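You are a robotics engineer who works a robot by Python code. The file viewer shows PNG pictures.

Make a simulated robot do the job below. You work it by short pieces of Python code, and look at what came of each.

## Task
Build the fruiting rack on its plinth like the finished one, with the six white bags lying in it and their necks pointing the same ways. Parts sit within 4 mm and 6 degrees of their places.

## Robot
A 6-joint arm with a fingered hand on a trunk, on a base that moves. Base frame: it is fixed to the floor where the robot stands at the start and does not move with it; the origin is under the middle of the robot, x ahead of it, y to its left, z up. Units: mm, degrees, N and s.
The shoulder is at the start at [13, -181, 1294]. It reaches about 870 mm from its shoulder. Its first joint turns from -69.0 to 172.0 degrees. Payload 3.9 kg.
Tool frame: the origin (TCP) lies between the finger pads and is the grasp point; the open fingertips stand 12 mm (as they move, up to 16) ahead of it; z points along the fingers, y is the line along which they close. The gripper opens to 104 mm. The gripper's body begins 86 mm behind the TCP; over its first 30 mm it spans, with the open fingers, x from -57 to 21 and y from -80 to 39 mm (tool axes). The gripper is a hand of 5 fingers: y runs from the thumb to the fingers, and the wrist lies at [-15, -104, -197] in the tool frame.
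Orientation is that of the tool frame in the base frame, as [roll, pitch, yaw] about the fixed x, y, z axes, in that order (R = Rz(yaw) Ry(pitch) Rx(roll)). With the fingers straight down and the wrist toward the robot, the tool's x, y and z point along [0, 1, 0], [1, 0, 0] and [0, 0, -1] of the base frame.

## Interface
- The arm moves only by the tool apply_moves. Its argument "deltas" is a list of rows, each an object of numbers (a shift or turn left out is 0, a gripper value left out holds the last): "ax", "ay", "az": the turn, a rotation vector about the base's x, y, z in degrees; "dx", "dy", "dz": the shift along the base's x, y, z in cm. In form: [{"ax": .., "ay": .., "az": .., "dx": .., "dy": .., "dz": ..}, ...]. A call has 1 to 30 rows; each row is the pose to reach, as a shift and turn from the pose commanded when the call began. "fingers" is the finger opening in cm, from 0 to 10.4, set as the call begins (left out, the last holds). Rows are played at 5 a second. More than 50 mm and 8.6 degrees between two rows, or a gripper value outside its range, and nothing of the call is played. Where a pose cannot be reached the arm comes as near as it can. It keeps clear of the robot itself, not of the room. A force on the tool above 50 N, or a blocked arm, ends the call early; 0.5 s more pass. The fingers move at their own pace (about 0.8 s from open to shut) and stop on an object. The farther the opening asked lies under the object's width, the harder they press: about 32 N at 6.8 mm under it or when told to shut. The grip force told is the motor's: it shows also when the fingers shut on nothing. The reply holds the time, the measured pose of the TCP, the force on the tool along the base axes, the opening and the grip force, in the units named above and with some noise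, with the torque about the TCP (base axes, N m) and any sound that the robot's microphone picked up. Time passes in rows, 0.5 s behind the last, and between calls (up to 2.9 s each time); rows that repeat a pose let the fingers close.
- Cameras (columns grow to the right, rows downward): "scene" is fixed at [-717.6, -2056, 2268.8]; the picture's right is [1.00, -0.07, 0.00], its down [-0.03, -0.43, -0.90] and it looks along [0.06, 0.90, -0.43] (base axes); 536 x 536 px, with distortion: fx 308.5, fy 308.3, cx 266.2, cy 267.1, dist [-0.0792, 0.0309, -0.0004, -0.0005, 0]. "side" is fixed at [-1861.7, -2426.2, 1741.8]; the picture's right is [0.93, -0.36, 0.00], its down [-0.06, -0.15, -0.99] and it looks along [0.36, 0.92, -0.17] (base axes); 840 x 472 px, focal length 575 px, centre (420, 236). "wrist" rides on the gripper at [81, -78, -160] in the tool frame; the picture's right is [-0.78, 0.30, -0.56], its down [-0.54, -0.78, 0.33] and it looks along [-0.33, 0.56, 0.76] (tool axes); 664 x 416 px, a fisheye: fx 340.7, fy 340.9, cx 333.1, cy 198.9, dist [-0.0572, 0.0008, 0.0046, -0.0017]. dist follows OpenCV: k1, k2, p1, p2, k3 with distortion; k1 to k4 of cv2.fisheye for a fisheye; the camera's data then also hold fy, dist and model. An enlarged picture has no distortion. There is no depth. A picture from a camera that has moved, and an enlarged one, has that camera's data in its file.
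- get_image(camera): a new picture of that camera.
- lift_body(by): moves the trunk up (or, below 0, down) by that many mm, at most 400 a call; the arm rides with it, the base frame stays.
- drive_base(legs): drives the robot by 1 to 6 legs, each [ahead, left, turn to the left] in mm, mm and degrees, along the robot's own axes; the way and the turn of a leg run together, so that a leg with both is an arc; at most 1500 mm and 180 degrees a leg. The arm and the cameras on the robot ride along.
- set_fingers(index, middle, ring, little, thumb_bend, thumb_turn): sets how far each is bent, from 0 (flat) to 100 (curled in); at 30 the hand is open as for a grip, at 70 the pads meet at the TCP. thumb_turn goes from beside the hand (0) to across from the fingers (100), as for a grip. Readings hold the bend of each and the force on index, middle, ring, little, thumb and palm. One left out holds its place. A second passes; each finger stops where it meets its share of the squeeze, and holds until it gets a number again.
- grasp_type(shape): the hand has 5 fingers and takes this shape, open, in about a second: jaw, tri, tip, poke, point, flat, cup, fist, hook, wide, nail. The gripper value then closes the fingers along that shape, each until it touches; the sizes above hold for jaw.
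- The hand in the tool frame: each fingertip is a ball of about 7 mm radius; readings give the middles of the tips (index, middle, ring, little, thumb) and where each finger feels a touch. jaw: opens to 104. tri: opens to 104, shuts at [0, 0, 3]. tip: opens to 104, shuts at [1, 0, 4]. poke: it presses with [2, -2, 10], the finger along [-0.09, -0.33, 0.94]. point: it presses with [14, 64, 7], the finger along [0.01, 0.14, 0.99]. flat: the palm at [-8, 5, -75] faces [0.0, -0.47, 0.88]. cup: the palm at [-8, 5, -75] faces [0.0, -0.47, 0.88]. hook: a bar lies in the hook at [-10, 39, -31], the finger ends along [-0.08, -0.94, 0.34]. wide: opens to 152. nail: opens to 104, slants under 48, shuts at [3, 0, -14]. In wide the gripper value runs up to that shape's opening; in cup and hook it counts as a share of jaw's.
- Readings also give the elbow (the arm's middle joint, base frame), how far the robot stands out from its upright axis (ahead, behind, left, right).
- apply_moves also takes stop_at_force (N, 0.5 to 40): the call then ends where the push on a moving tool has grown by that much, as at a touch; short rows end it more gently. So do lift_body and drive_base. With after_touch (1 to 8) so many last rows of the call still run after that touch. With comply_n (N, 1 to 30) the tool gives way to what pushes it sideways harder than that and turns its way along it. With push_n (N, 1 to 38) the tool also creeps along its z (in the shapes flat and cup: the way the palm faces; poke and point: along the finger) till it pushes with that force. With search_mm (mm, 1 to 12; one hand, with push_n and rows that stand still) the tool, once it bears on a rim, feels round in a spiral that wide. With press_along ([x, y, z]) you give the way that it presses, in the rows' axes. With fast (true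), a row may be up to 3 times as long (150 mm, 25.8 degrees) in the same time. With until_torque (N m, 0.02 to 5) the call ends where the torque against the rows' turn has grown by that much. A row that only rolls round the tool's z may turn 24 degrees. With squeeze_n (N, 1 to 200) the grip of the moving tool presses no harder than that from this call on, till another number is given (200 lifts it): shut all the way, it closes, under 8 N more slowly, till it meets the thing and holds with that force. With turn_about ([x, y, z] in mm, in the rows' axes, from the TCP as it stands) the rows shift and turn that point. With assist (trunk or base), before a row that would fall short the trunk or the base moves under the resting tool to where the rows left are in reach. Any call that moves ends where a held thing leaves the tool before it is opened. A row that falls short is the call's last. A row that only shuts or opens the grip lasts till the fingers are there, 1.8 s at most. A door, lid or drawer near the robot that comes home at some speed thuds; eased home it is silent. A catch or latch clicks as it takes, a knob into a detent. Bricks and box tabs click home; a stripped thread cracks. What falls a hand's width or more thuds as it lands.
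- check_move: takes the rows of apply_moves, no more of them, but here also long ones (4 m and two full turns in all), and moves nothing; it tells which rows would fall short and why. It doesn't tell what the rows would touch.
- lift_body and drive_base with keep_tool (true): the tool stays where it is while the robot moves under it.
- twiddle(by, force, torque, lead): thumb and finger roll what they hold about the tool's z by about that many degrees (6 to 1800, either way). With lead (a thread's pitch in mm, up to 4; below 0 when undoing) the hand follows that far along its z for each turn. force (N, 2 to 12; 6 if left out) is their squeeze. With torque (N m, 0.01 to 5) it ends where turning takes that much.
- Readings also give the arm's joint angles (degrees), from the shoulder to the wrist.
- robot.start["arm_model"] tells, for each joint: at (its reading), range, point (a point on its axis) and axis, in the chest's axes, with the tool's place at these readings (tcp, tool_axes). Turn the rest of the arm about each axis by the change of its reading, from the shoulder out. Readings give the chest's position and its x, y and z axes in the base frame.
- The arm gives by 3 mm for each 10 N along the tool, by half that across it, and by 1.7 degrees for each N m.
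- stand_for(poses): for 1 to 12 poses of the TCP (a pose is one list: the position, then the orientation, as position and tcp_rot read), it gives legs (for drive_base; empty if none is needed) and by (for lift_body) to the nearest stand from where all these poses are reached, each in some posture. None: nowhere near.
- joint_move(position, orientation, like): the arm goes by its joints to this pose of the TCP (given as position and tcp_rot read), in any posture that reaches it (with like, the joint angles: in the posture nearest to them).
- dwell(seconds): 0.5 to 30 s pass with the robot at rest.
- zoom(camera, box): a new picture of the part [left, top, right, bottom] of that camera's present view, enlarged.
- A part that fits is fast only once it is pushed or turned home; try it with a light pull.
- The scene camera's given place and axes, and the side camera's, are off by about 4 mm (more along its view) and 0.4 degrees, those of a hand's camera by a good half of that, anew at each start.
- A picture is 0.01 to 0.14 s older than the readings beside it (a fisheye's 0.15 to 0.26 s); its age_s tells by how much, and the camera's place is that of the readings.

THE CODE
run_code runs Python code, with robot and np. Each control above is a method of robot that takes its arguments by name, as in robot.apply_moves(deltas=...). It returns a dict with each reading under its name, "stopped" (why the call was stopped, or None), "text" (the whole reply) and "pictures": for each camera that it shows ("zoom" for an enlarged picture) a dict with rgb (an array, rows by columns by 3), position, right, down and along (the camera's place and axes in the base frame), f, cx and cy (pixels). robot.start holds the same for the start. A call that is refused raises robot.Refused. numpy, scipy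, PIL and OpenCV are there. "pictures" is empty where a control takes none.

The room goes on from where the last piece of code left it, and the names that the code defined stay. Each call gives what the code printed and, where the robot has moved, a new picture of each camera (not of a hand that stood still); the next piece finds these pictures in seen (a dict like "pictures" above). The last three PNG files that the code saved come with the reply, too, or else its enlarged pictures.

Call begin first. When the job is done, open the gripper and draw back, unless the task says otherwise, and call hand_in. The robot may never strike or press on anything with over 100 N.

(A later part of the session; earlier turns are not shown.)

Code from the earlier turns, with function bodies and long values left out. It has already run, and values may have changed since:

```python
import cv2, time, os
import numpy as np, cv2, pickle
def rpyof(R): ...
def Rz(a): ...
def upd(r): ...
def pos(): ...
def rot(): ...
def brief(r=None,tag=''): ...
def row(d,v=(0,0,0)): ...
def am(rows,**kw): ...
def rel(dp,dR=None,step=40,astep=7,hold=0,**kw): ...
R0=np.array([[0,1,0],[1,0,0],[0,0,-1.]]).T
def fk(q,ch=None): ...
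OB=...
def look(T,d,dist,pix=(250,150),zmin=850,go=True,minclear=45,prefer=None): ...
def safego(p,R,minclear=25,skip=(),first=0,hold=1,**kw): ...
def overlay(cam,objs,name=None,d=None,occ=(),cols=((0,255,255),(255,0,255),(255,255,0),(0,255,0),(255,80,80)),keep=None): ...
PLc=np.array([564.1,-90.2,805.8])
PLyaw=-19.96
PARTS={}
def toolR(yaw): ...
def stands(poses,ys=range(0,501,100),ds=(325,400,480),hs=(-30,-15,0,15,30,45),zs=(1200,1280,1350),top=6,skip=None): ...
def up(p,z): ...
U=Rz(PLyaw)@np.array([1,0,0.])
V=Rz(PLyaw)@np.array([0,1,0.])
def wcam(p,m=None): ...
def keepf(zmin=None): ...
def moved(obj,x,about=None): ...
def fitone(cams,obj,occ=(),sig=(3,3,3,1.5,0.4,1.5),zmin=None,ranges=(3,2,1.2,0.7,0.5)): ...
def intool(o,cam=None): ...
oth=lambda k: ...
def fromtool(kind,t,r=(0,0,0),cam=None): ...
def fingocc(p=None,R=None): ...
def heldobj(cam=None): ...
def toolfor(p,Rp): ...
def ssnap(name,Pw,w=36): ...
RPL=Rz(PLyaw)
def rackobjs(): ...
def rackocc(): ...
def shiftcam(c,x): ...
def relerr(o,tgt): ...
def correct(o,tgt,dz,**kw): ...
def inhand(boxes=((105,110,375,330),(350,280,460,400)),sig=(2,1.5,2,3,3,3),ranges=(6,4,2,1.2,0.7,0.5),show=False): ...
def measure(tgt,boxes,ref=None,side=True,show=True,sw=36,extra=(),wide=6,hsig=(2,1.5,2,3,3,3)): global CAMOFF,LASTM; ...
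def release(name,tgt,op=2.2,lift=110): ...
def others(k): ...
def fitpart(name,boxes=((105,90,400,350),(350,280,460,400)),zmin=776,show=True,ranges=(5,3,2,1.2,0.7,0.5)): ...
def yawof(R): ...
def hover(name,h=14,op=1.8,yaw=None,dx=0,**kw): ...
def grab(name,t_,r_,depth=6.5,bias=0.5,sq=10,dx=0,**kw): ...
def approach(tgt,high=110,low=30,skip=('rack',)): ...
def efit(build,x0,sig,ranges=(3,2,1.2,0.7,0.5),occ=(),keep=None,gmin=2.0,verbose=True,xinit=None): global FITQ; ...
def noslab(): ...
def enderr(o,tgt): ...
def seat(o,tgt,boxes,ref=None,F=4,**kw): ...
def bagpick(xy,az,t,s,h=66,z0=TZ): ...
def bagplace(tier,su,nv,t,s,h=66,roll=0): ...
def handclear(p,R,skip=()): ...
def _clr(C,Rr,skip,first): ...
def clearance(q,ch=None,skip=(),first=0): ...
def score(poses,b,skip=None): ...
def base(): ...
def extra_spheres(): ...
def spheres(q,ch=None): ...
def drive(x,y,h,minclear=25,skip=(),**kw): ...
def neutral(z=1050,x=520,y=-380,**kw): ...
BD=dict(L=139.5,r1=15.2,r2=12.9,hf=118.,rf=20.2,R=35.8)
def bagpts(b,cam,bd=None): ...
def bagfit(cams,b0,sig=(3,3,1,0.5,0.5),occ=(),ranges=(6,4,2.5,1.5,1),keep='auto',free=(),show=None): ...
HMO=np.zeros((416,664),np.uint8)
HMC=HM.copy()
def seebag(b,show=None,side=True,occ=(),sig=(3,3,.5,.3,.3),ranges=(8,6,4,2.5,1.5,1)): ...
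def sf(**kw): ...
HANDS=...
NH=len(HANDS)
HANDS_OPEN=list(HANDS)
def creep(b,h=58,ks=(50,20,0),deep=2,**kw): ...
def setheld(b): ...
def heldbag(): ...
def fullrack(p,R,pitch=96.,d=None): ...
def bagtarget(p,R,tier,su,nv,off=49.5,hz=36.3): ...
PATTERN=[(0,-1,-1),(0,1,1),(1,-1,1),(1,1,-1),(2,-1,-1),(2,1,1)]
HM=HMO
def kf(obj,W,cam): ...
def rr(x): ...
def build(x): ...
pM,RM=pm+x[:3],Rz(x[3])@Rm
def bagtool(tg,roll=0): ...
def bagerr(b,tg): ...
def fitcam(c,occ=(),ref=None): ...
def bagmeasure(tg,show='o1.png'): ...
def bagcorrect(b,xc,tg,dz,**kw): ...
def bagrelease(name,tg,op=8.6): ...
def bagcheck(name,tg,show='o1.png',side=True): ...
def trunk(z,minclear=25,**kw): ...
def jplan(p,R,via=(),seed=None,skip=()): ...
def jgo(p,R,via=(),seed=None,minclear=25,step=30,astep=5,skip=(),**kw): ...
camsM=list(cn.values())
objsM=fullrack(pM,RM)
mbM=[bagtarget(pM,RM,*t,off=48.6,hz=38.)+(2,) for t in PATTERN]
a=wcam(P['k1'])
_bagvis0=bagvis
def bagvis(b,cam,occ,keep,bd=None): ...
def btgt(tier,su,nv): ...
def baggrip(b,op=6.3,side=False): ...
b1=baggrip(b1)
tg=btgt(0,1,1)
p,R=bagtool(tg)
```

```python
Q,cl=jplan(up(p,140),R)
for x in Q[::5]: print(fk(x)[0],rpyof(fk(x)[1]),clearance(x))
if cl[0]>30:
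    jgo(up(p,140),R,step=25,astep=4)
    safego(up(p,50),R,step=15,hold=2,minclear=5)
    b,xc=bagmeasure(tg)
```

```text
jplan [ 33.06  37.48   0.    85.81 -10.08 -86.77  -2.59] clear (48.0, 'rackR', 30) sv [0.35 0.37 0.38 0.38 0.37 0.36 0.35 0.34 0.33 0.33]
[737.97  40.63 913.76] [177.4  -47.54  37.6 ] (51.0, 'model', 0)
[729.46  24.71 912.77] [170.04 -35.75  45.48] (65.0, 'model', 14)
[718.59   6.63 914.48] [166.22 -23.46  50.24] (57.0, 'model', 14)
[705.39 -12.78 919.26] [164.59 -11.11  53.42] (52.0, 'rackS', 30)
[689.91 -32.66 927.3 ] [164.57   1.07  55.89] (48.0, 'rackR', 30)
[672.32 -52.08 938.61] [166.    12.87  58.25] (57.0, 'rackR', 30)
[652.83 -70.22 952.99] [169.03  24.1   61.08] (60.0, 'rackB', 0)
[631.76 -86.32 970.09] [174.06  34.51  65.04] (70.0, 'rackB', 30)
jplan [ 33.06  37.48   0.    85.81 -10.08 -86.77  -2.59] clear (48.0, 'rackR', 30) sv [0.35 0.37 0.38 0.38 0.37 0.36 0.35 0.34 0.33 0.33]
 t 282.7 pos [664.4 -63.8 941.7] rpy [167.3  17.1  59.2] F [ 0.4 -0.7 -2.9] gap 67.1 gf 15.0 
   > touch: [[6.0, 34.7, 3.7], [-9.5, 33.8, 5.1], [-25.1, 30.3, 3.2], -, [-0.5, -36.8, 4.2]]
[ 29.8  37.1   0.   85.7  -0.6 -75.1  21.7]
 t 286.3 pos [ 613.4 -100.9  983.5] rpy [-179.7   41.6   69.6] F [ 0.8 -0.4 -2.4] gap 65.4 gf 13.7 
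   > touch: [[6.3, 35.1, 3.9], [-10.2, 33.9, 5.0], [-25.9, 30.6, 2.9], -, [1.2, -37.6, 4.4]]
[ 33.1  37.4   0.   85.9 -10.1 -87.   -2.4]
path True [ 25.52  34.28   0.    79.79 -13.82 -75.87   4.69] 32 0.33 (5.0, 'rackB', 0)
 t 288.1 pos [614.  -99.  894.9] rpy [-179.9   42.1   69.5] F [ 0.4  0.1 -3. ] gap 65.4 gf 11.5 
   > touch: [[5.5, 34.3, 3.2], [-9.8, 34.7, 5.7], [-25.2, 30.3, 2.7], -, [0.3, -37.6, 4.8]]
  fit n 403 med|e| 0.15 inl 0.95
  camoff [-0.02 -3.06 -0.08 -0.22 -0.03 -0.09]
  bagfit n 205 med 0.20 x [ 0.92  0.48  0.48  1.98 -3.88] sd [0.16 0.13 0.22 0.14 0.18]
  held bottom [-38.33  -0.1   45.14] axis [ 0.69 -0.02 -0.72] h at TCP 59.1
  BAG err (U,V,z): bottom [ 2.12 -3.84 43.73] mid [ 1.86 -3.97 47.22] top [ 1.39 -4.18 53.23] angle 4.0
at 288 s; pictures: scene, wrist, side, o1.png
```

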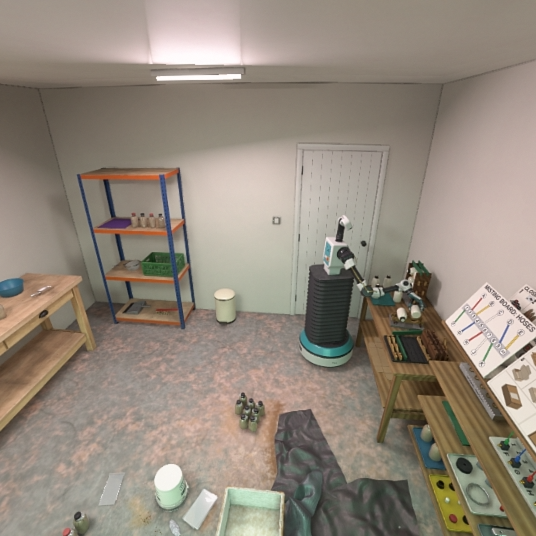

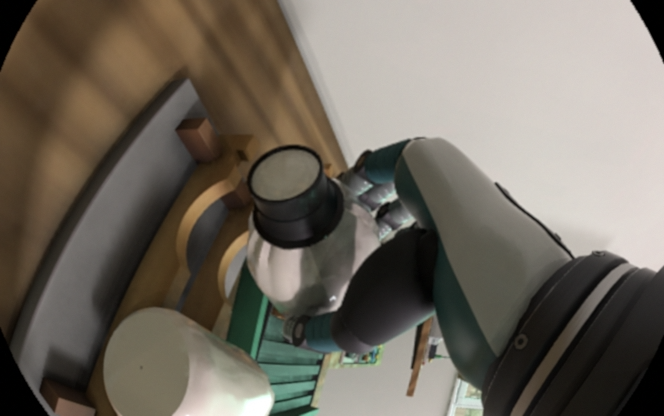

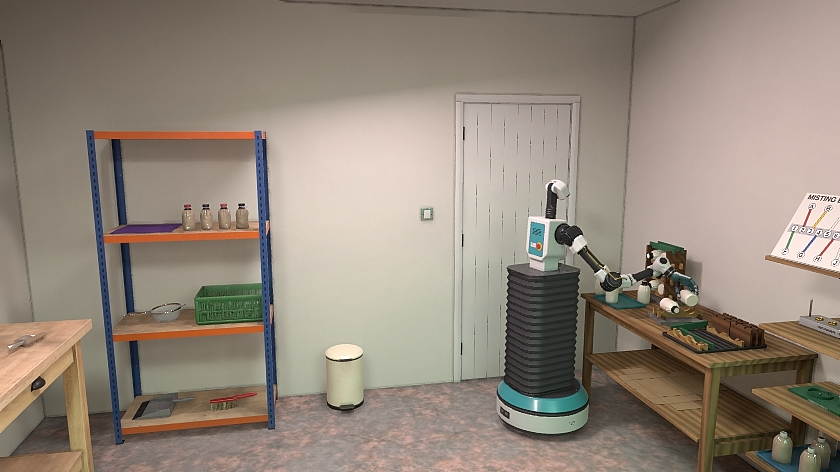

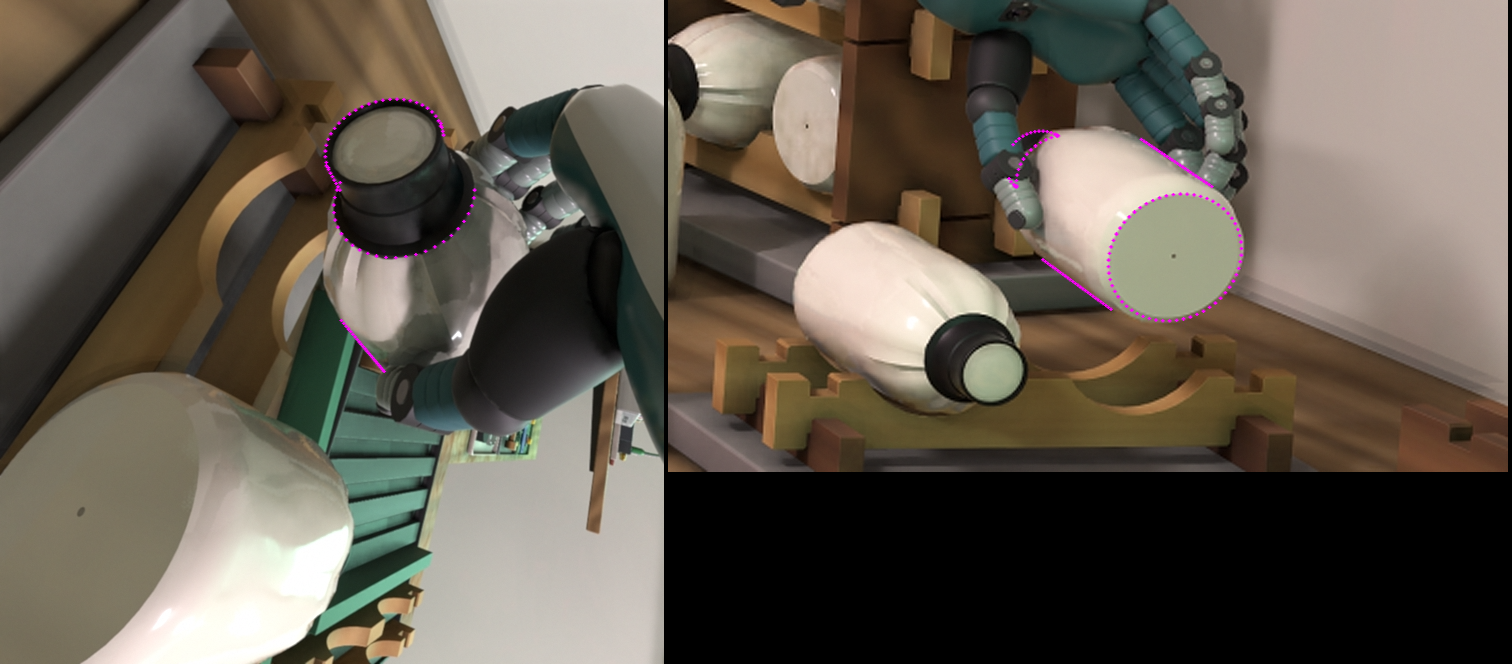

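```python
def bagseat(b,xc,tg):
    r=bagcorrect(b,xc,tg,18,stop_at_force=4)
    if r['stopped']: return bagmeasure(tg)
    b,xc=bagmeasure(tg,None); r=bagcorrect(b,xc,tg,6,stop_at_force=4)
    if r['stopped']: return bagmeasure(tg)
    b,xc=bagmeasure(tg,None)
    if np.abs(bagerr(b,tg)[:2]).max()>0.9: bagcorrect(b,xc,tg,5)
    r=rel([0,0,-10],step=1.5,stop_at_force=3.0); brief(r)
    r=upd(robot.dwell(seconds=0.6)); print(r['mean force'],r['finger forces'])
    return bagmeasure(tg)
b,xc=bagseat(b,xc,tg)
```

```text
t 290.2 pos [614.8 -94.3 865.2] rpy [179.7  46.   69.2] F [-0.4 -0.7 -2.5] gap 67.9 gf 15.0 
   > touch: [[4.8, 34.6, 3.5], [-9.9, 34.0, 4.8], [-24.7, 29.9, 2.4], -, [1.2, -37.3, 4.2]]
  fit n 268 med|e| 0.09 inl 0.93
  camoff [-0.76 -1.76  0.76 -0.16 -0.04  0.09]
  bagfit n 198 med 0.20 x [ 0.88 -0.33 -0.58  0.4   0.67] sd [0.15 0.14 0.24 0.15 0.18]
  held bottom [-38.61  -0.14  45.66] axis [ 0.69 -0.01 -0.72] h at TCP 59.7
  BAG err (U,V,z): bottom [ 0.26  0.87 18.65] mid [ 0.48  0.87 18.53] top [ 0.85  0.87 18.3 ] angle 0.3
 t 291.3 pos [612.8 -95.2 853.7] rpy [179.7  46.   69.2] F [ 0.5 -0.4 -3.2] gap 66.2 gf 15.2 
   > touch: [[6.0, 33.8, 4.2], [-10.6, 35.0, 5.5], [-25.8, 30.3, 3.6], -, [0.2, -37.0, 3.7]]
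  fit n 216 med|e| 0.11 inl 0.92
  camoff [ 0.79 -2.25 -0.13 -0.15 -0.08  0.05]
  bagfit n 201 med 0.23 x [-0.15  0.15  0.42 -0.05 -0.75] sd [0.15 0.13 0.25 0.15 0.19]
  held bottom [-37.85   0.19  45.8 ] axis [ 0.69 -0.01 -0.73] h at TCP 59.3
  BAG err (U,V,z): bottom [ 0.62 -0.17  5.6 ] mid [ 0.46 -0.17  6.  ] top [ 0.2  -0.18  6.68] angle 0.5
  BAG err (U,V,z): bottom [ 0.62 -0.17  5.6 ] mid [ 0.46 -0.17  6.  ] top [ 0.2  -0.18  6.68] angle 0.5
 t 293.4 pos [612.8 -95.7 845.3] rpy [179.7  46.1  69.4] F [ 2.6 -1.  -0.3] gap 67.8 gf 11.6 STOP:stopped in row 7: the force on the tool changed by as much as was asked; the commanded pose now lies on the row's line, as far along as the tool got
   > touch: [[5.0, 35.3, 3.6], [-10.0, 34.8, 5.4], [-24.6, 30.0, 3.2], -, [-0.3, -37.1, 3.8]]
[1.83, -1.11, -0.36] [7.2, 5.3, 1.8, 0.1, 12.1, 0.0]
  fit n 149 med|e| 0.07 inl 0.97
  camoff [ 0.93 -1.28  0.99 -0.21 -0.12  0.08]
  bagfit n 182 med 0.23 x [-0.55 -0.21  0.1   0.09  0.13] sd [0.15 0.14 0.24 0.16 0.18]
  held bottom [-38.25  -0.13  45.3 ] axis [ 0.69 -0.01 -0.73] h at TCP 59.2
  BAG err (U,V,z): bottom [ 0.27  0.11 -0.81] mid [ 0.06  0.11 -0.58] top [-0.29  0.1  -0.19] angle 0.4
at 294 s; pictures: scene, wrist, side, o1.png
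```

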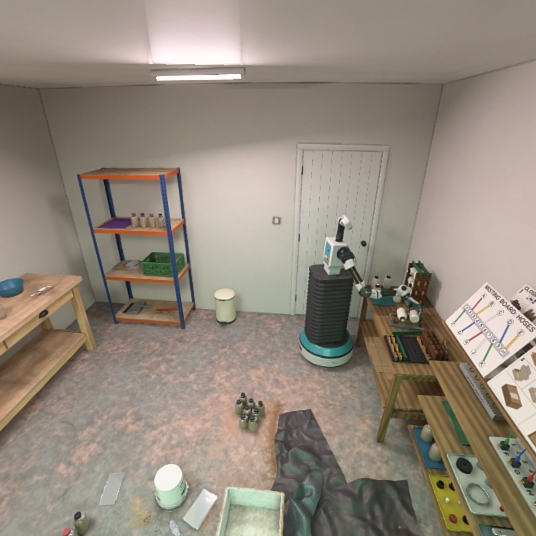

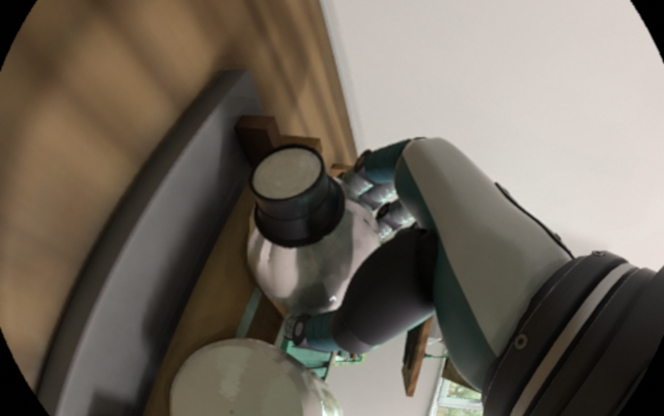

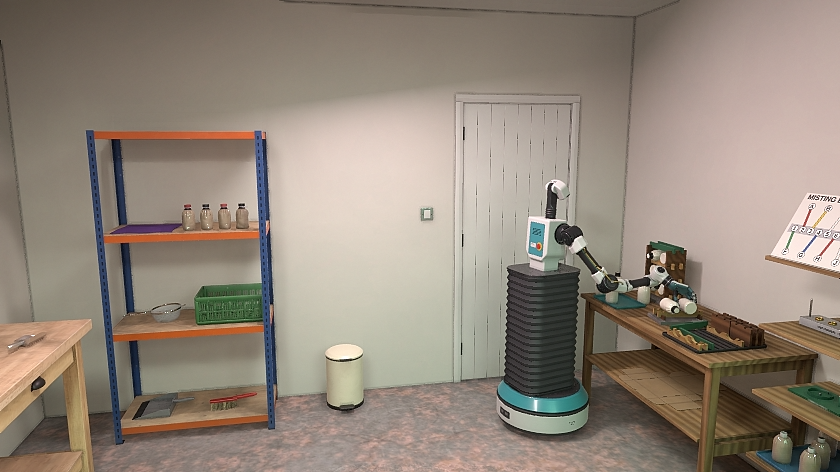

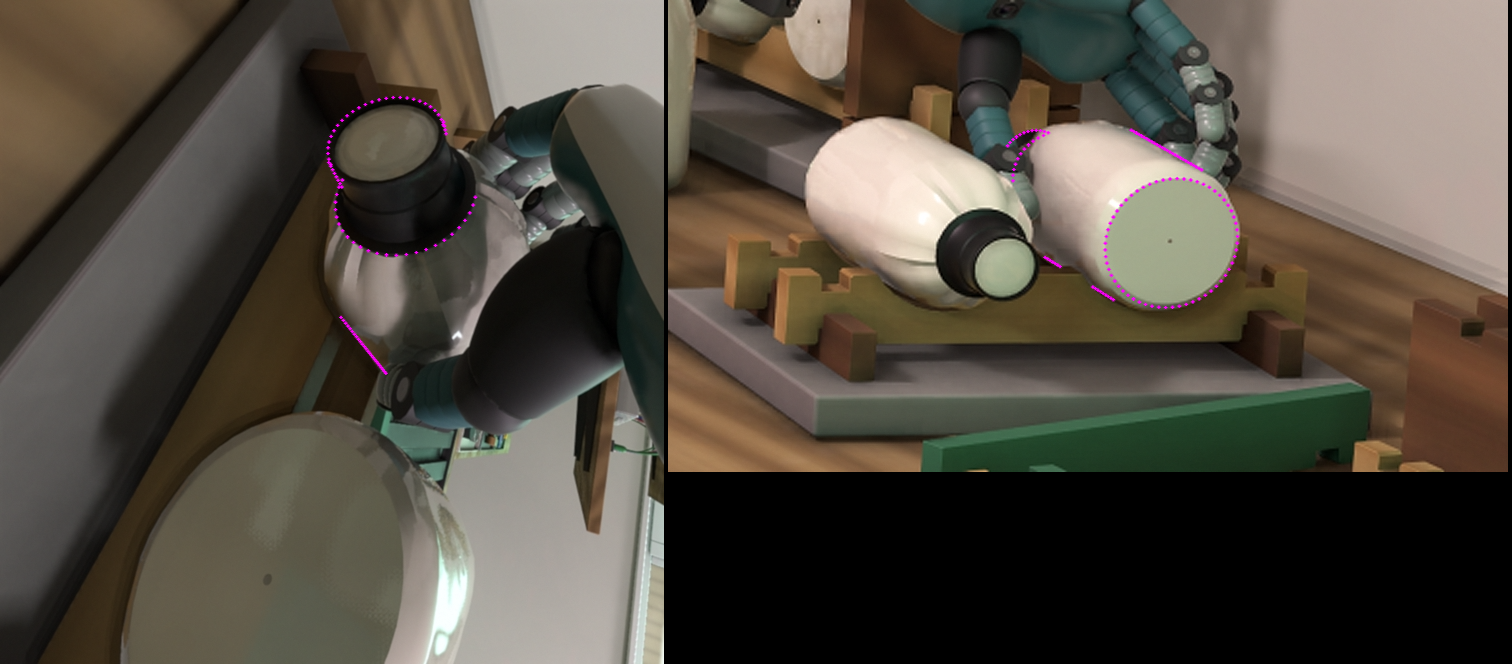

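```python
bagrelease('B1',tg,op=7.9)
OB['rackB']=([564,-90,844],-20,[85,50,37]); OB['rackN']=([564,-90,844],-20,[70,88,22])
TG={'B2':btgt(0,-1,-1),'B1':btgt(0,1,1)}
brief(rel([0,0,40]))
if look(up(PLc,40),[0.25,-0.1,-1],340,pix=(220,170),prefer=toolR(70),minclear=35):
    bagcheck('B1',TG['B1']); bagcheck('B2',TG['B2'],show='o2.png')
```

```text
t 295.8 pos [613.1 -94.5 847. ] rpy [179.6  46.1  69.2] F [-0.1  0.3 -0.8] gap 80.9 gf 0.1 
[0.1, 0.0, 0.0, 0.0, 0.1, 0.0] [[5.7, 47.2, 3.8], [-11.8, 46.4, 3.9], [-27.4, 46.8, -0.7], [-42.9, 48.4, -16.0], [0.2, -48.2, 2.4]]
 t 298.0 pos [612.  -94.9 890.6] rpy [179.6  46.1  69.2] F [-0.3  0.5  0. ] gap 80.9 gf 0.1 
 t 299.3 pos [613.5 -95.7 945.9] rpy [179.5  46.1  69.2] F [ 0.2 -0.4  0.4] gap 80.9 gf 0.1 
 t 300.0 pos [614.7 -95.5 985.8] rpy [179.5  46.1  69.2] F [ 0.5 -0.1 -0.4] gap 80.9 gf 0.1 
look [ 532.08 -152.64 1010.58] [-163.01    7.71  102.59] [ 30.11  72.2    0.    76.8   67.14 -90.65 -22.8 ] 24 0.09 (91.0, 'rackB', 1)
 t 301.9 pos [ 530.3 -150.9 1012. ] rpy [-163.     7.3  102.4] F [ 0.   0.1 -0.7] gap 80.9 gf 0.1 
  fit n 292 med|e| 0.21 inl 0.72
  camoff [ 0.58 -3.41 -0.23 -0.08  0.05  0.13]
  bagfit n 222 med 0.24 x [-0.37  0.3  -1.28  0.5   1.07] sd [0.19 0.15 0.17 0.14 0.18]
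  BAG err (U,V,z): bottom [ 0.87 -1.26 -1.6 ] mid [ 0.44 -1.27 -0.67] top [-0.31 -1.29  0.93] angle 1.2
  fit n 576 med|e| 0.27 inl 0.64
  camoff [ 0.69 -3.76 -0.04 -0.03  0.1   0.18]
  bagfit n 229 med 0.21 x [-0.57 -0.18 -1.92  0.   -0.57] sd [0.23 0.13 0.17 0.15 0.26]
  BAG err (U,V,z): bottom [ 0.35 -0.37 -0.15] mid [ 0.47 -0.37 -0.26] top [ 0.66 -0.37 -0.45] angle 0.2
at 302 s; pictures: scene, wrist, side, o1.png, o2.png
```

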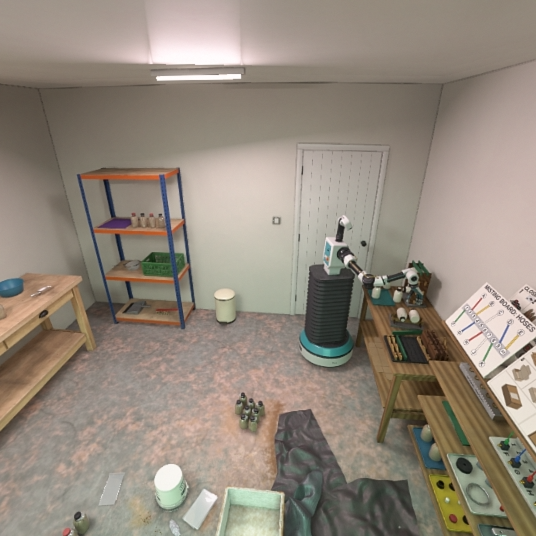

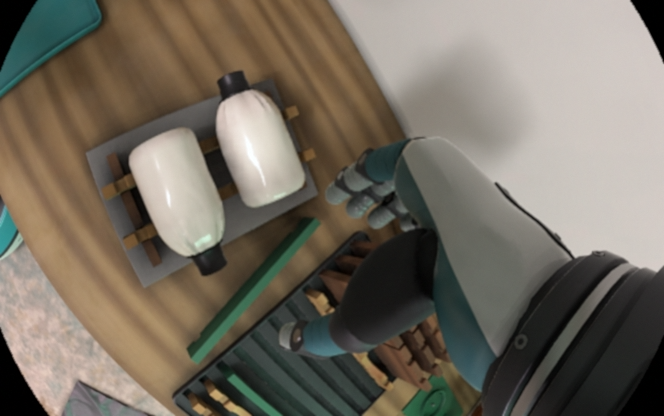

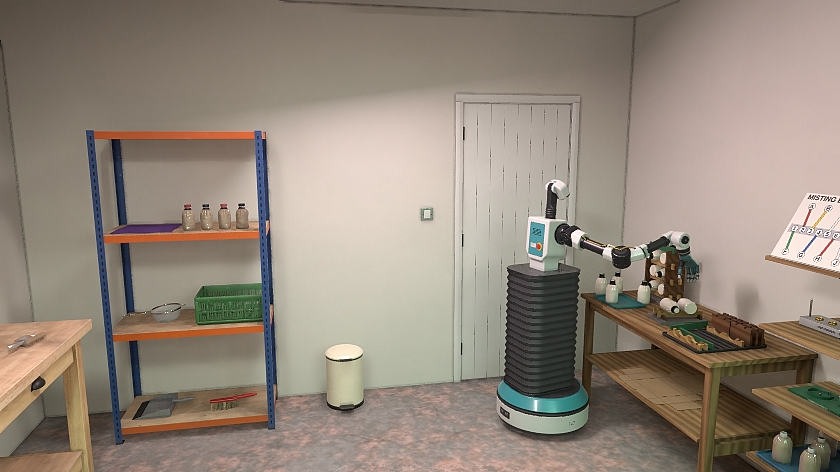

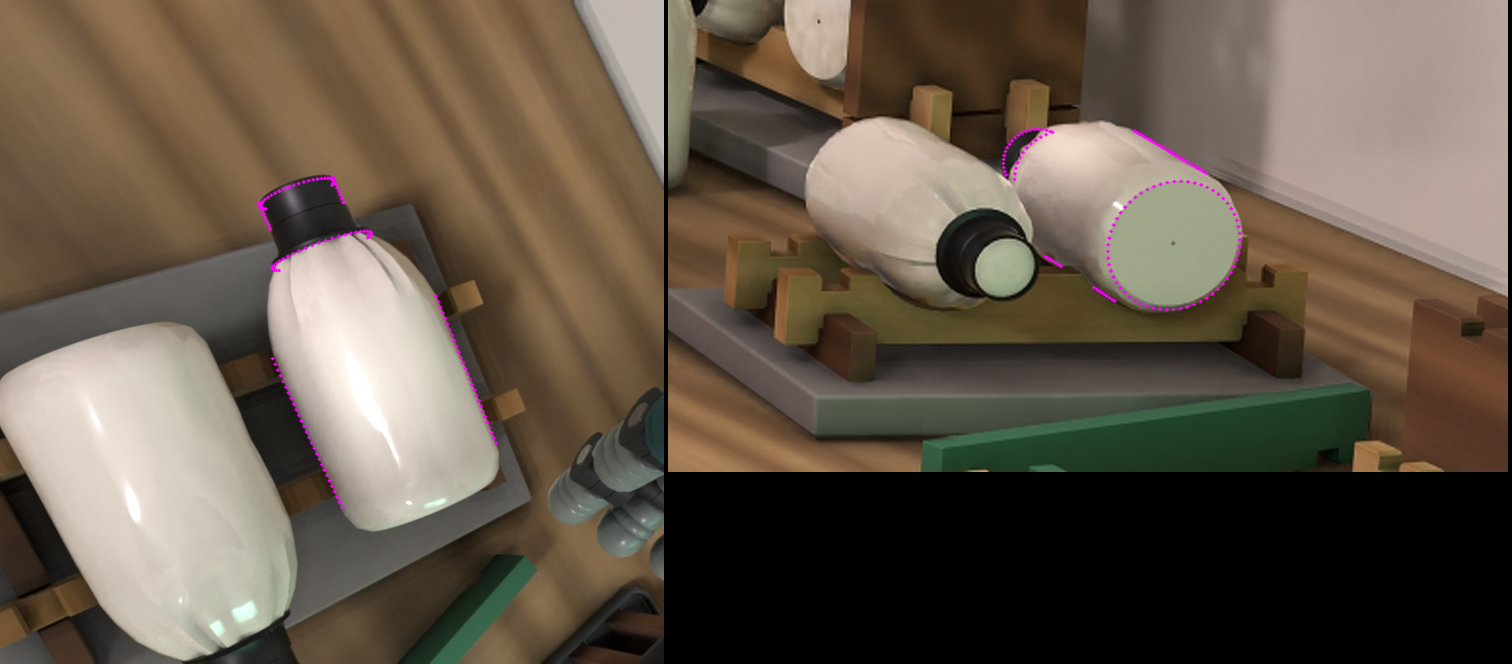

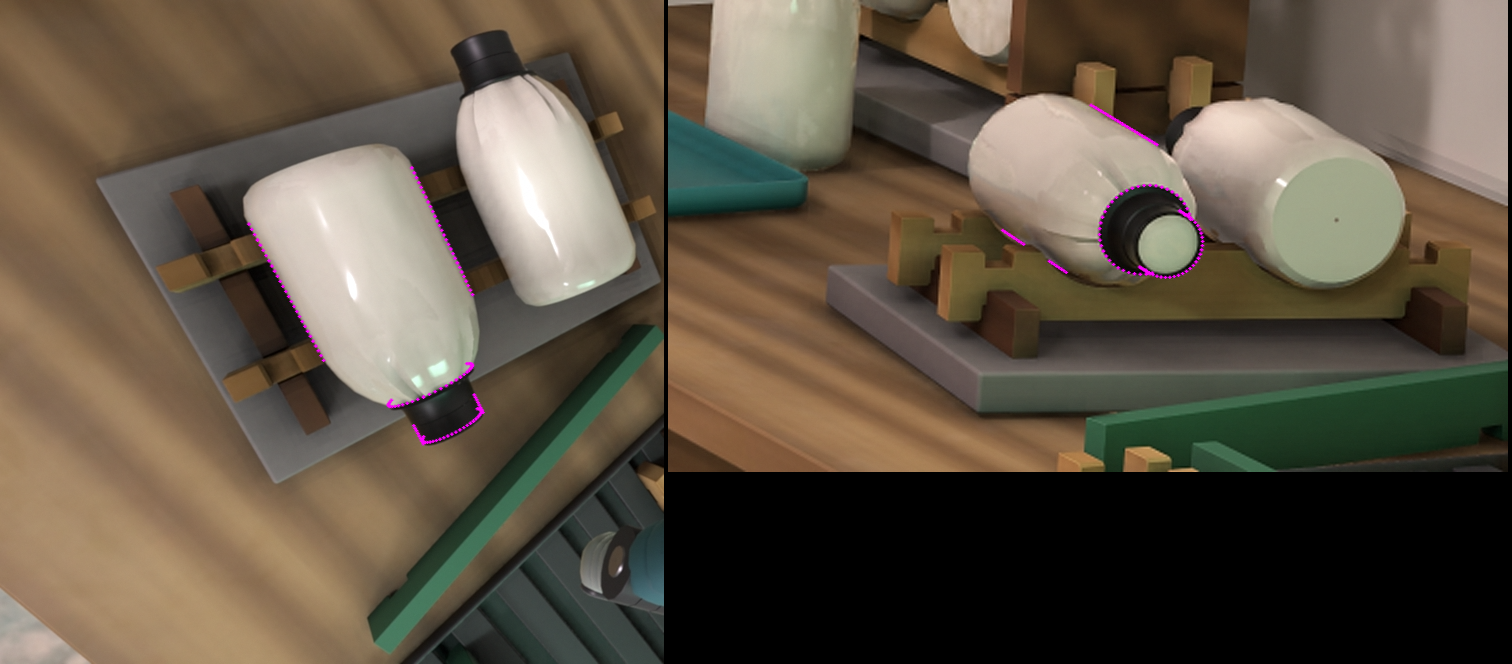

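```python
def ptgt(tier,su): return ('panel',PLc+su*100*U+[0,0,96*(tier+1)],Rz(PLyaw+90))
def rtgt(tier,sv,kind='rail'): return (kind,PLc+sv*28*V+[0,0,18+96*tier],Rz(PLyaw+180))
t0=time.time()
for nm in ('P1L','P1R'):
    c=PARTS[nm][1]; print(nm,stands([(up(c,z),toolR(80.5)) for z in(-5,140)],ys=(-50,0,50,100,200),ds=(325,400),hs=(-30,-15,0,15),zs=(1280,1350),top=4))
for su in (1,-1):
    c=ptgt(0,su)[1]; print(su,stands([(up(c,z),toolR(70)) for z in(-5,130)],ys=(0,100,200,300,400),ds=(325,400),hs=(-30,-15,0,15),zs=(1280,1350),top=6))
print(time.time()-t0)
```

```text
P1L [(np.float64(34.9), -7, -50, 15, 1350), (np.float64(34.0), -75, 0, 15, 1280), (np.float64(33.3), 18, 100, 0, 1280), (np.float64(32.1), -83, -50, 15, 1350)]
P1R [(np.float64(33.3), 1, 0, 0, 1280), (np.float64(32.0), -7, -50, 0, 1280), (np.float64(31.6), -7, -50, 0, 1350), (np.float64(26.2), 10, 50, 0, 1280)]
1 [(np.float64(31.4), 35, 200, 15, 1350), (np.float64(30.3), -41, 200, 15, 1280), (np.float64(28.3), 53, 300, 0, 1280), (np.float64(28.1), 70, 400, 0, 1280), (np.float64(27.8), 53, 300, 0, 1350), (np.float64(27.8), -24, 300, 15, 1280)]
-1 [(np.float64(27.5), -6, 400, 0, 1350), (np.float64(26.5), 70, 400, -15, 1350), (np.float64(24.1), -24, 300, 0, 1350), (np.float64(20.6), -6, 400, -15, 1350), (np.float64(20.4), -6, 400, 0, 1280), (np.float64(19.6), -6, 400, -15, 1280)]
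4.168325901031494
at 302 s; pictures: none, as the robot has not moved
```

```python
HANDS_TRI=[([0,-16,2],9),([9,16,3],9),([-9,16,3],9),([0,30,-22],17),([0,42,-50],20),([0,-24,-25],13),([0,-38,-60],18),([-32,15,-55],22),([-15,25,-95],38),([-15,-30,-115],42),([-15,-70,-160],48),([-15,-104,-197],55),([81,-78,-160],26),([45,-85,-175],26)]
def usetri():
    global HANDS,NH,HM
    upd(robot.grasp_type(shape='tri')); am([row([0,0,0])]*4,fingers=1.8,squeeze_n=15); HANDS=HANDS_TRI; NH=len(HANDS); HM=HMC
def usejaw():
    global HANDS,NH,HM
    upd(robot.grasp_type(shape='jaw')); am([row([0,0,0])]*2,squeeze_n=15); HANDS=HANDS_OPEN; NH=len(HANDS); HM=HMO
def jneutral(z=1050,x=540,y=-400,**kw):
    b=base(); return jgo(np.r_[b[:2],0]+Rz(b[2])@[x,y,z],Rz(b[2])@R0,**kw)
trunk(1305)
jneutral(1060)
usetri()
drive(18,90,0)
PB=((150,110,400,340),(340,280,460,400))
t_,r_=hover('P1L',boxes=PB,zmin=800)
```

```text
t 303.7 pos [ 531.6 -153.1 1107.4] rpy [-163.     7.4  102.4] F [ 0.1 -0.7 -0.1] gap 80.9 gf 0.0 
chest [55.2, 461.9, 1305.6] [-409.0, 48.0]
jplan [ 30.55  34.25   0.    99.94  33.88 -91.35   5.72] clear (17.0, 'model', 7) sv [0.13 0.15 0.17 0.19 0.21 0.23 0.25 0.27 0.29 0.3 ]
Traceback (most recent call last):
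  File "code91", line 12, in <module>
    jneutral(1060)
    ~~~~~~~~^^^^^^
  File "code91", line 10, in jneutral
    b=base(); return jgo(np.r_[b[:2],0]+Rz(b[2])@[x,y,z],Rz(b[2])@R0,**kw)
                     ~~~^^^^^^^^^^^^^^^^^^^^^^^^^^^^^^^^^^^^^^^^^^^^^^^^^^
AssertionError: (17.0, 'model', 7)
at 304 s; pictures: scene, wrist, side
```

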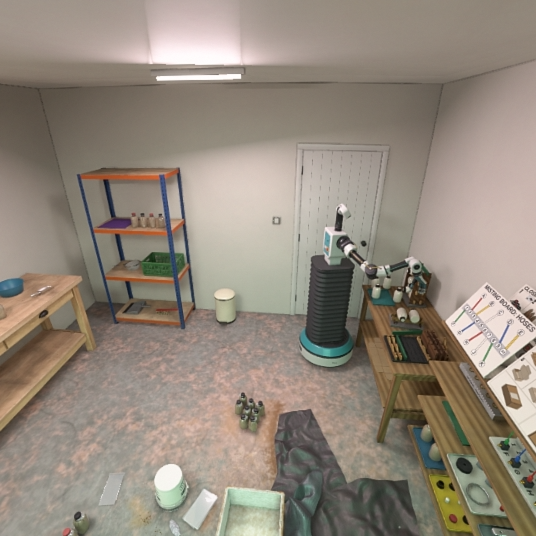

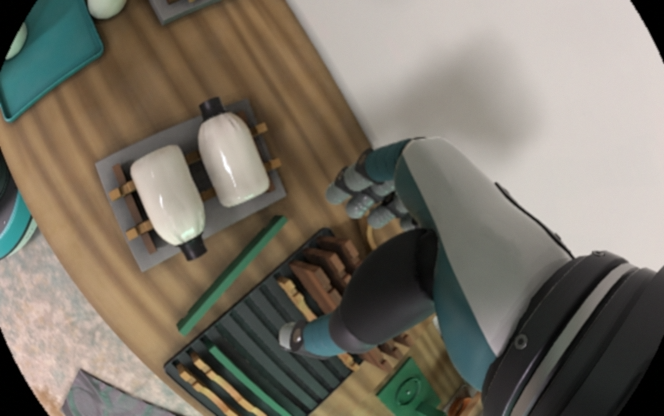

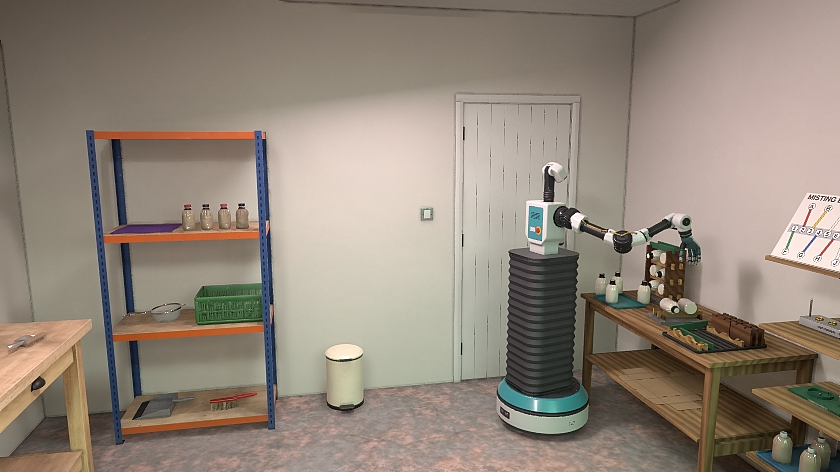

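```python
drive(50,280,0)
jneutral(1060)
usetri()
drive(18,90,0)
PB=((150,110,400,340),(340,280,460,400))
t_,r_=hover('P1L',boxes=PB,zmin=800)
```

```text
drive ((202.0, 'rackB', 1), 'turn first')
 t 306.4 pos [ 450.  -372.4 1110.6] rpy [-162.9    7.6   98.2] F [0.3 0.1 0. ] gap 80.9 gf 0.1 
base [43.8, 280.1, 0.1]
jplan [ 29.43  35.4    0.   101.06  35.07 -91.01   6.46] clear (160.0, 'rackB', 1) sv [0.13 0.15 0.17 0.19 0.21 0.23 0.25 0.26 0.28 0.3 ]
 t 309.5 pos [ 582.8 -125.2 1053.5] rpy [179.8  -0.3  90.2] F [-1.   0.5  1.2] gap 80.9 gf 0.0 
[ 28.6  35.8   0.  101.4  35.4 -90.2   6.7]
drive ((163.0, 'rackB', 1), 'turn first')
 t 315.1 pos [ 557.3 -319.6 1053.2] rpy [179.9  -0.3  90.2] F [-0.2 -0.3 -0.3] gap 16.4 gf 0.0 
base [21.4, 83.0, -0.1]
path True [ 24.96  31.54   0.    84.54  26.25 -73.03   6.58] 31 0.33 (57.0, 'panels', 2)
 t 316.6 pos [ 579.9 -358.5  946.7] rpy [180.    0.   80.8] F [-0.5  0.3 -0.4] gap 16.4 gf 0.0 
path True [ 22.98  27.6    0.    74.28  24.06 -61.48   2.74] 48 0.36 (148.0, 'rackN', 1)
 t 318.0 pos [ 576.7 -359.6  870.9] rpy [-179.8    0.1   80.2] F [ 0.4 -0.1  0.3] gap 16.4 gf 0.1 
  fit n 135 med|e| 0.08 inl 0.99
  d [-0.3   0.13  1.48  0.39 -0.15  0.05] sd [0.15 0.29 0.62 0.67 0.2  0.2 ]
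   P1L [ 577.51 -360.53  858.2 ] in tool [-0.76  1.   12.7 ] [ 0.19  0.25 -0.35]
at 318 s; pictures: scene, wrist, side, o1.png
```

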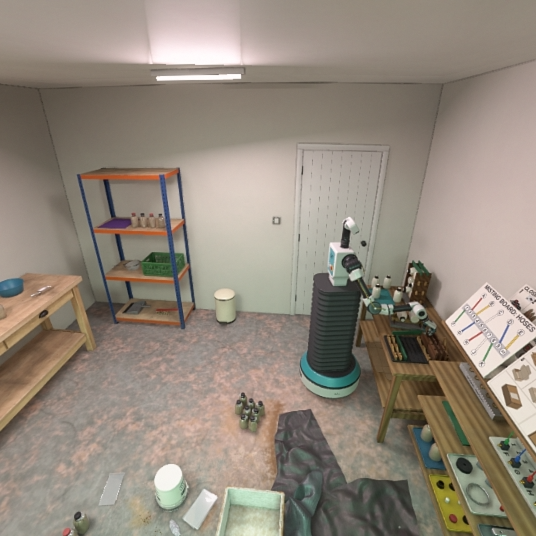

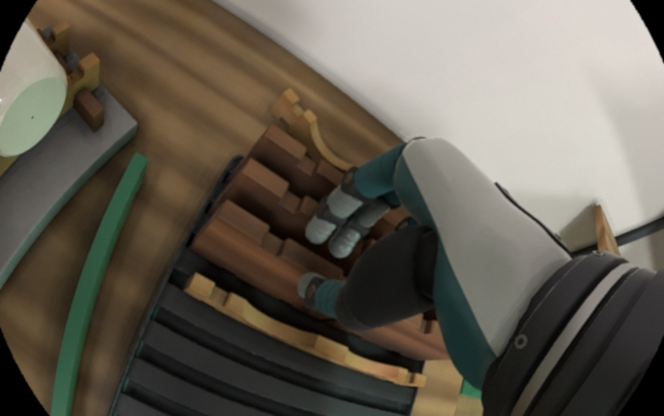

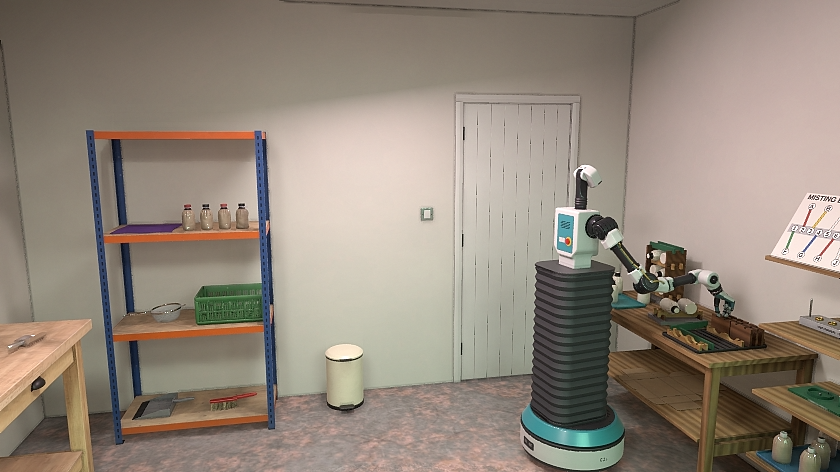

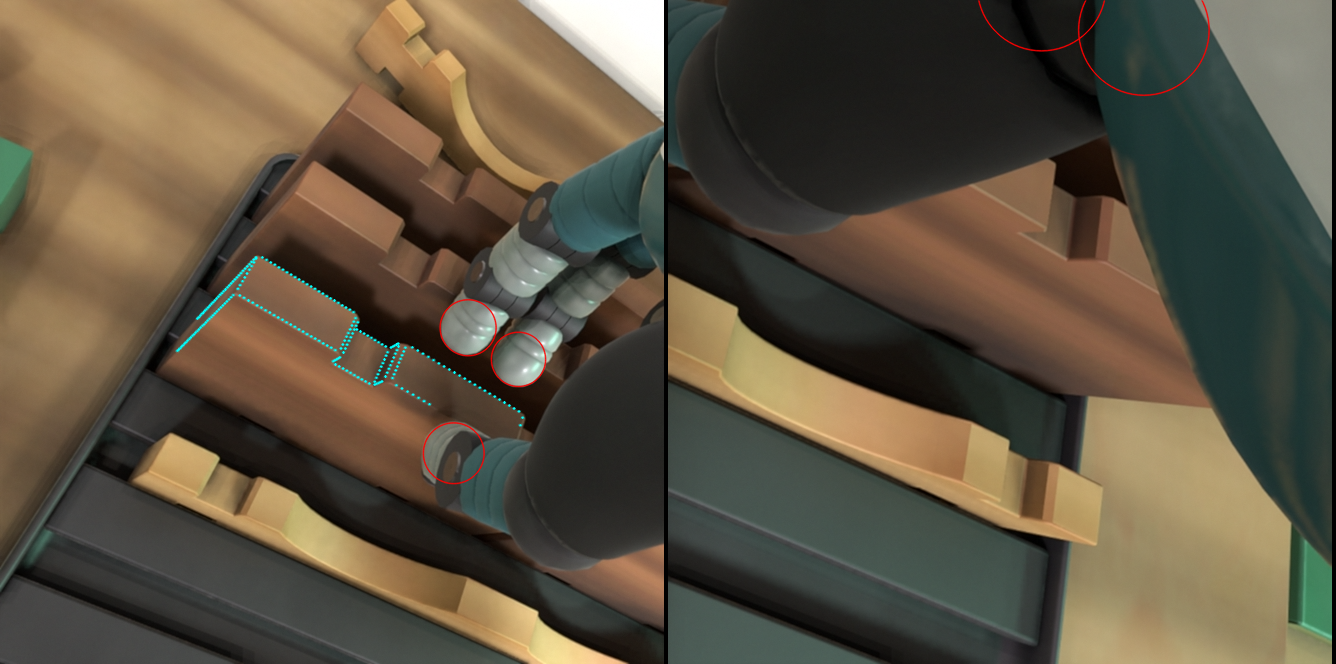

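```python
ok=grab('P1L',t_,r_,depth=5,bias=-0.8,boxes=PB[:1],zmin=780,show=False)
if ok:
    brief(rel([0,0,20],step=4)); brief(rel([0,0,150],step=20,hold=1))
    PARTS.pop('P1L')
    oh=inhand(boxes=((160,170,400,390),),sig=(2,1.5,2,3,3,3),show=True)
    s_=ssnap('s1',pos()-[0,0,30]); overlay(s_,[oh],'o2.png')
```

```text
t 318.7 pos [ 577.3 -360.1  867.8] rpy [-180.    -0.1   80.4] F [ 0.2 -0.6 -0.6] gap 16.4 gf 0.0 
  fit n 149 med|e| 0.07 inl 0.99
  d [ 0.7   0.4   0.61  0.14 -0.26  0.19] sd [0.13 0.29 0.59 0.43 0.16 0.19]
   P1L [ 577.23 -359.78  858.81] in tool [ 0.29 -0.12  8.99] [ 0.54  0.31 -0.34]
 t 319.2 pos [ 576.6 -360.5  867.6] rpy [-179.9    0.    80.6] F [-0.1  0.4 -0.1] gap 16.4 gf 0.1 
 t 320.7 pos [ 576.6 -361.2  859.5] rpy [-180.     0.    80.6] F [ 0.5 -0.4  0.6] gap 16.9 gf 0.0 STOP:stopped in row 5: the force on the tool changed by as much as was asked; the commanded pose now lies on the row's line, as far along as the tool got
   > touch: [-, [-8.0, 31.7, 1.7], -, -, -]
at 321 s; pictures: scene, wrist, side, 454_zoom.png
```

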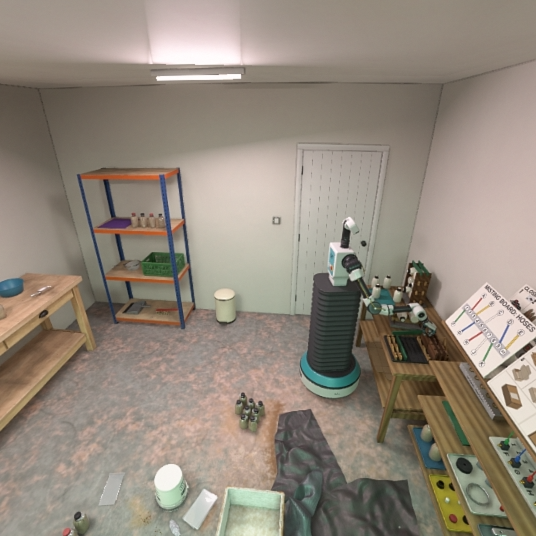

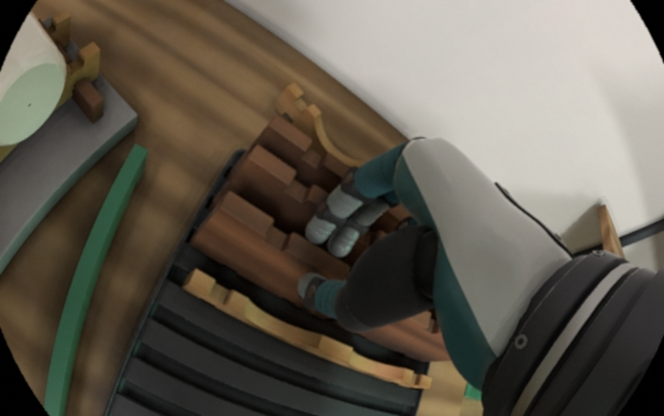

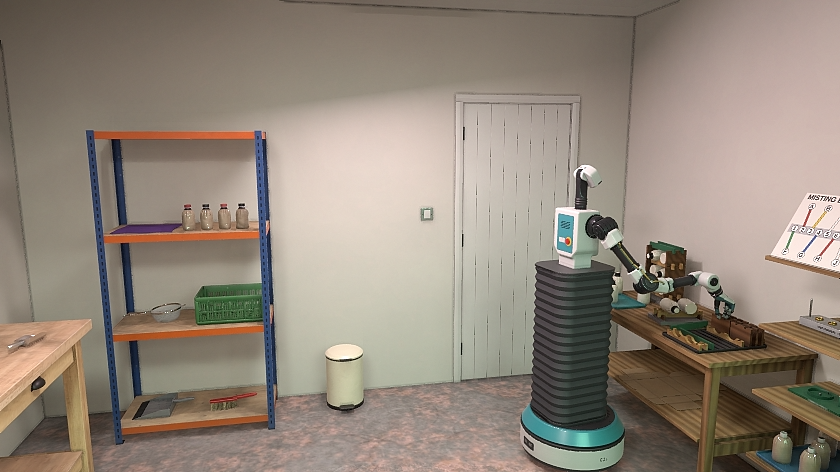

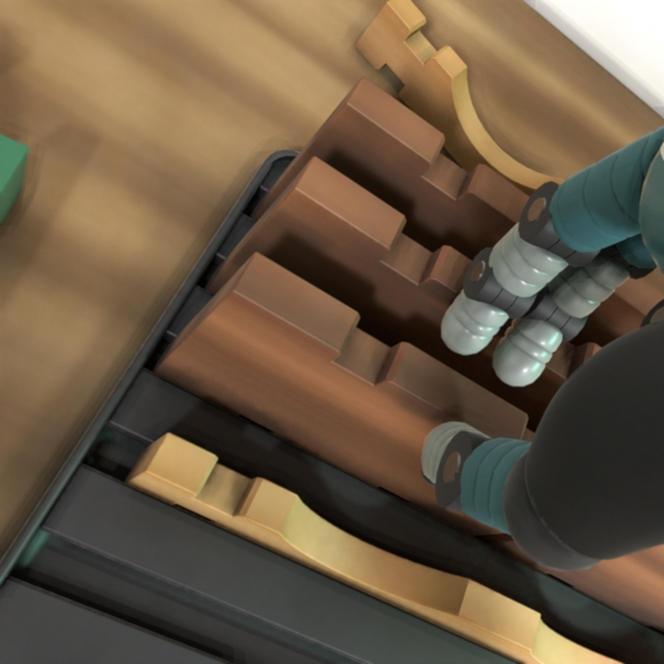

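```python
brief(rel([0,0,30],step=6))
def hover(name,h=14,op=1.8,yaw=None,dx=0,high=70,**kw):
    k,c,Rp=PARTS[name]; yw=yawof(Rp) if yaw is None else yaw; Rg=toolR(yw); c=c+Rg@[dx,0,0]
    safego(np.r_[c[:2],max(c[2]+high,925)],Rg,skip=('tray','panels'),fingers=op,step=35,astep=6,minclear=15)
    safego(up(c,h),Rg,skip=('tray','table','panels'),step=20,hold=2,minclear=15)
    return fitpart(name,**kw)
t_,r_=hover('P3L',boxes=PB[:1],zmin=790)
```

```text
t 322.3 pos [ 576.2 -360.2  889.5] rpy [-179.9   -0.1   80.6] F [-0.1  0.7 -0.3] gap 16.2 gf 0.0 
path True [ 40.38  24.92   0.    58.7   21.41 -63.84  -3.44] 48 0.28 (133.0, 'table', 2)
 t 323.2 pos [ 642.8 -372.3  928.2] rpy [-179.6   -0.3   80.8] F [0.2 0.1 0.5] gap 16.2 gf 0.2 
path True [ 41.26  23.08   0.    47.71  21.54 -53.99  -6.91] 46 0.22 (137.0, 'wall', 8)
 t 324.4 pos [ 640.4 -370.4  870. ] rpy [179.6   0.6  80.3] F [0.1 1.  0.2] gap 16.2 gf 0.1 
  fit n 138 med|e| 0.11 inl 0.96
  d [-1.08  2.26  3.04 -0.21 -0.08  0.34] sd [0.16 0.33 0.67 0.71 0.2  0.22]
   P3L [ 639.45 -371.65  859.24] in tool [-1.28 -0.8  10.77] [ 0.18  0.68 -0.54]
at 324 s; pictures: scene, wrist, side, o1.png
```

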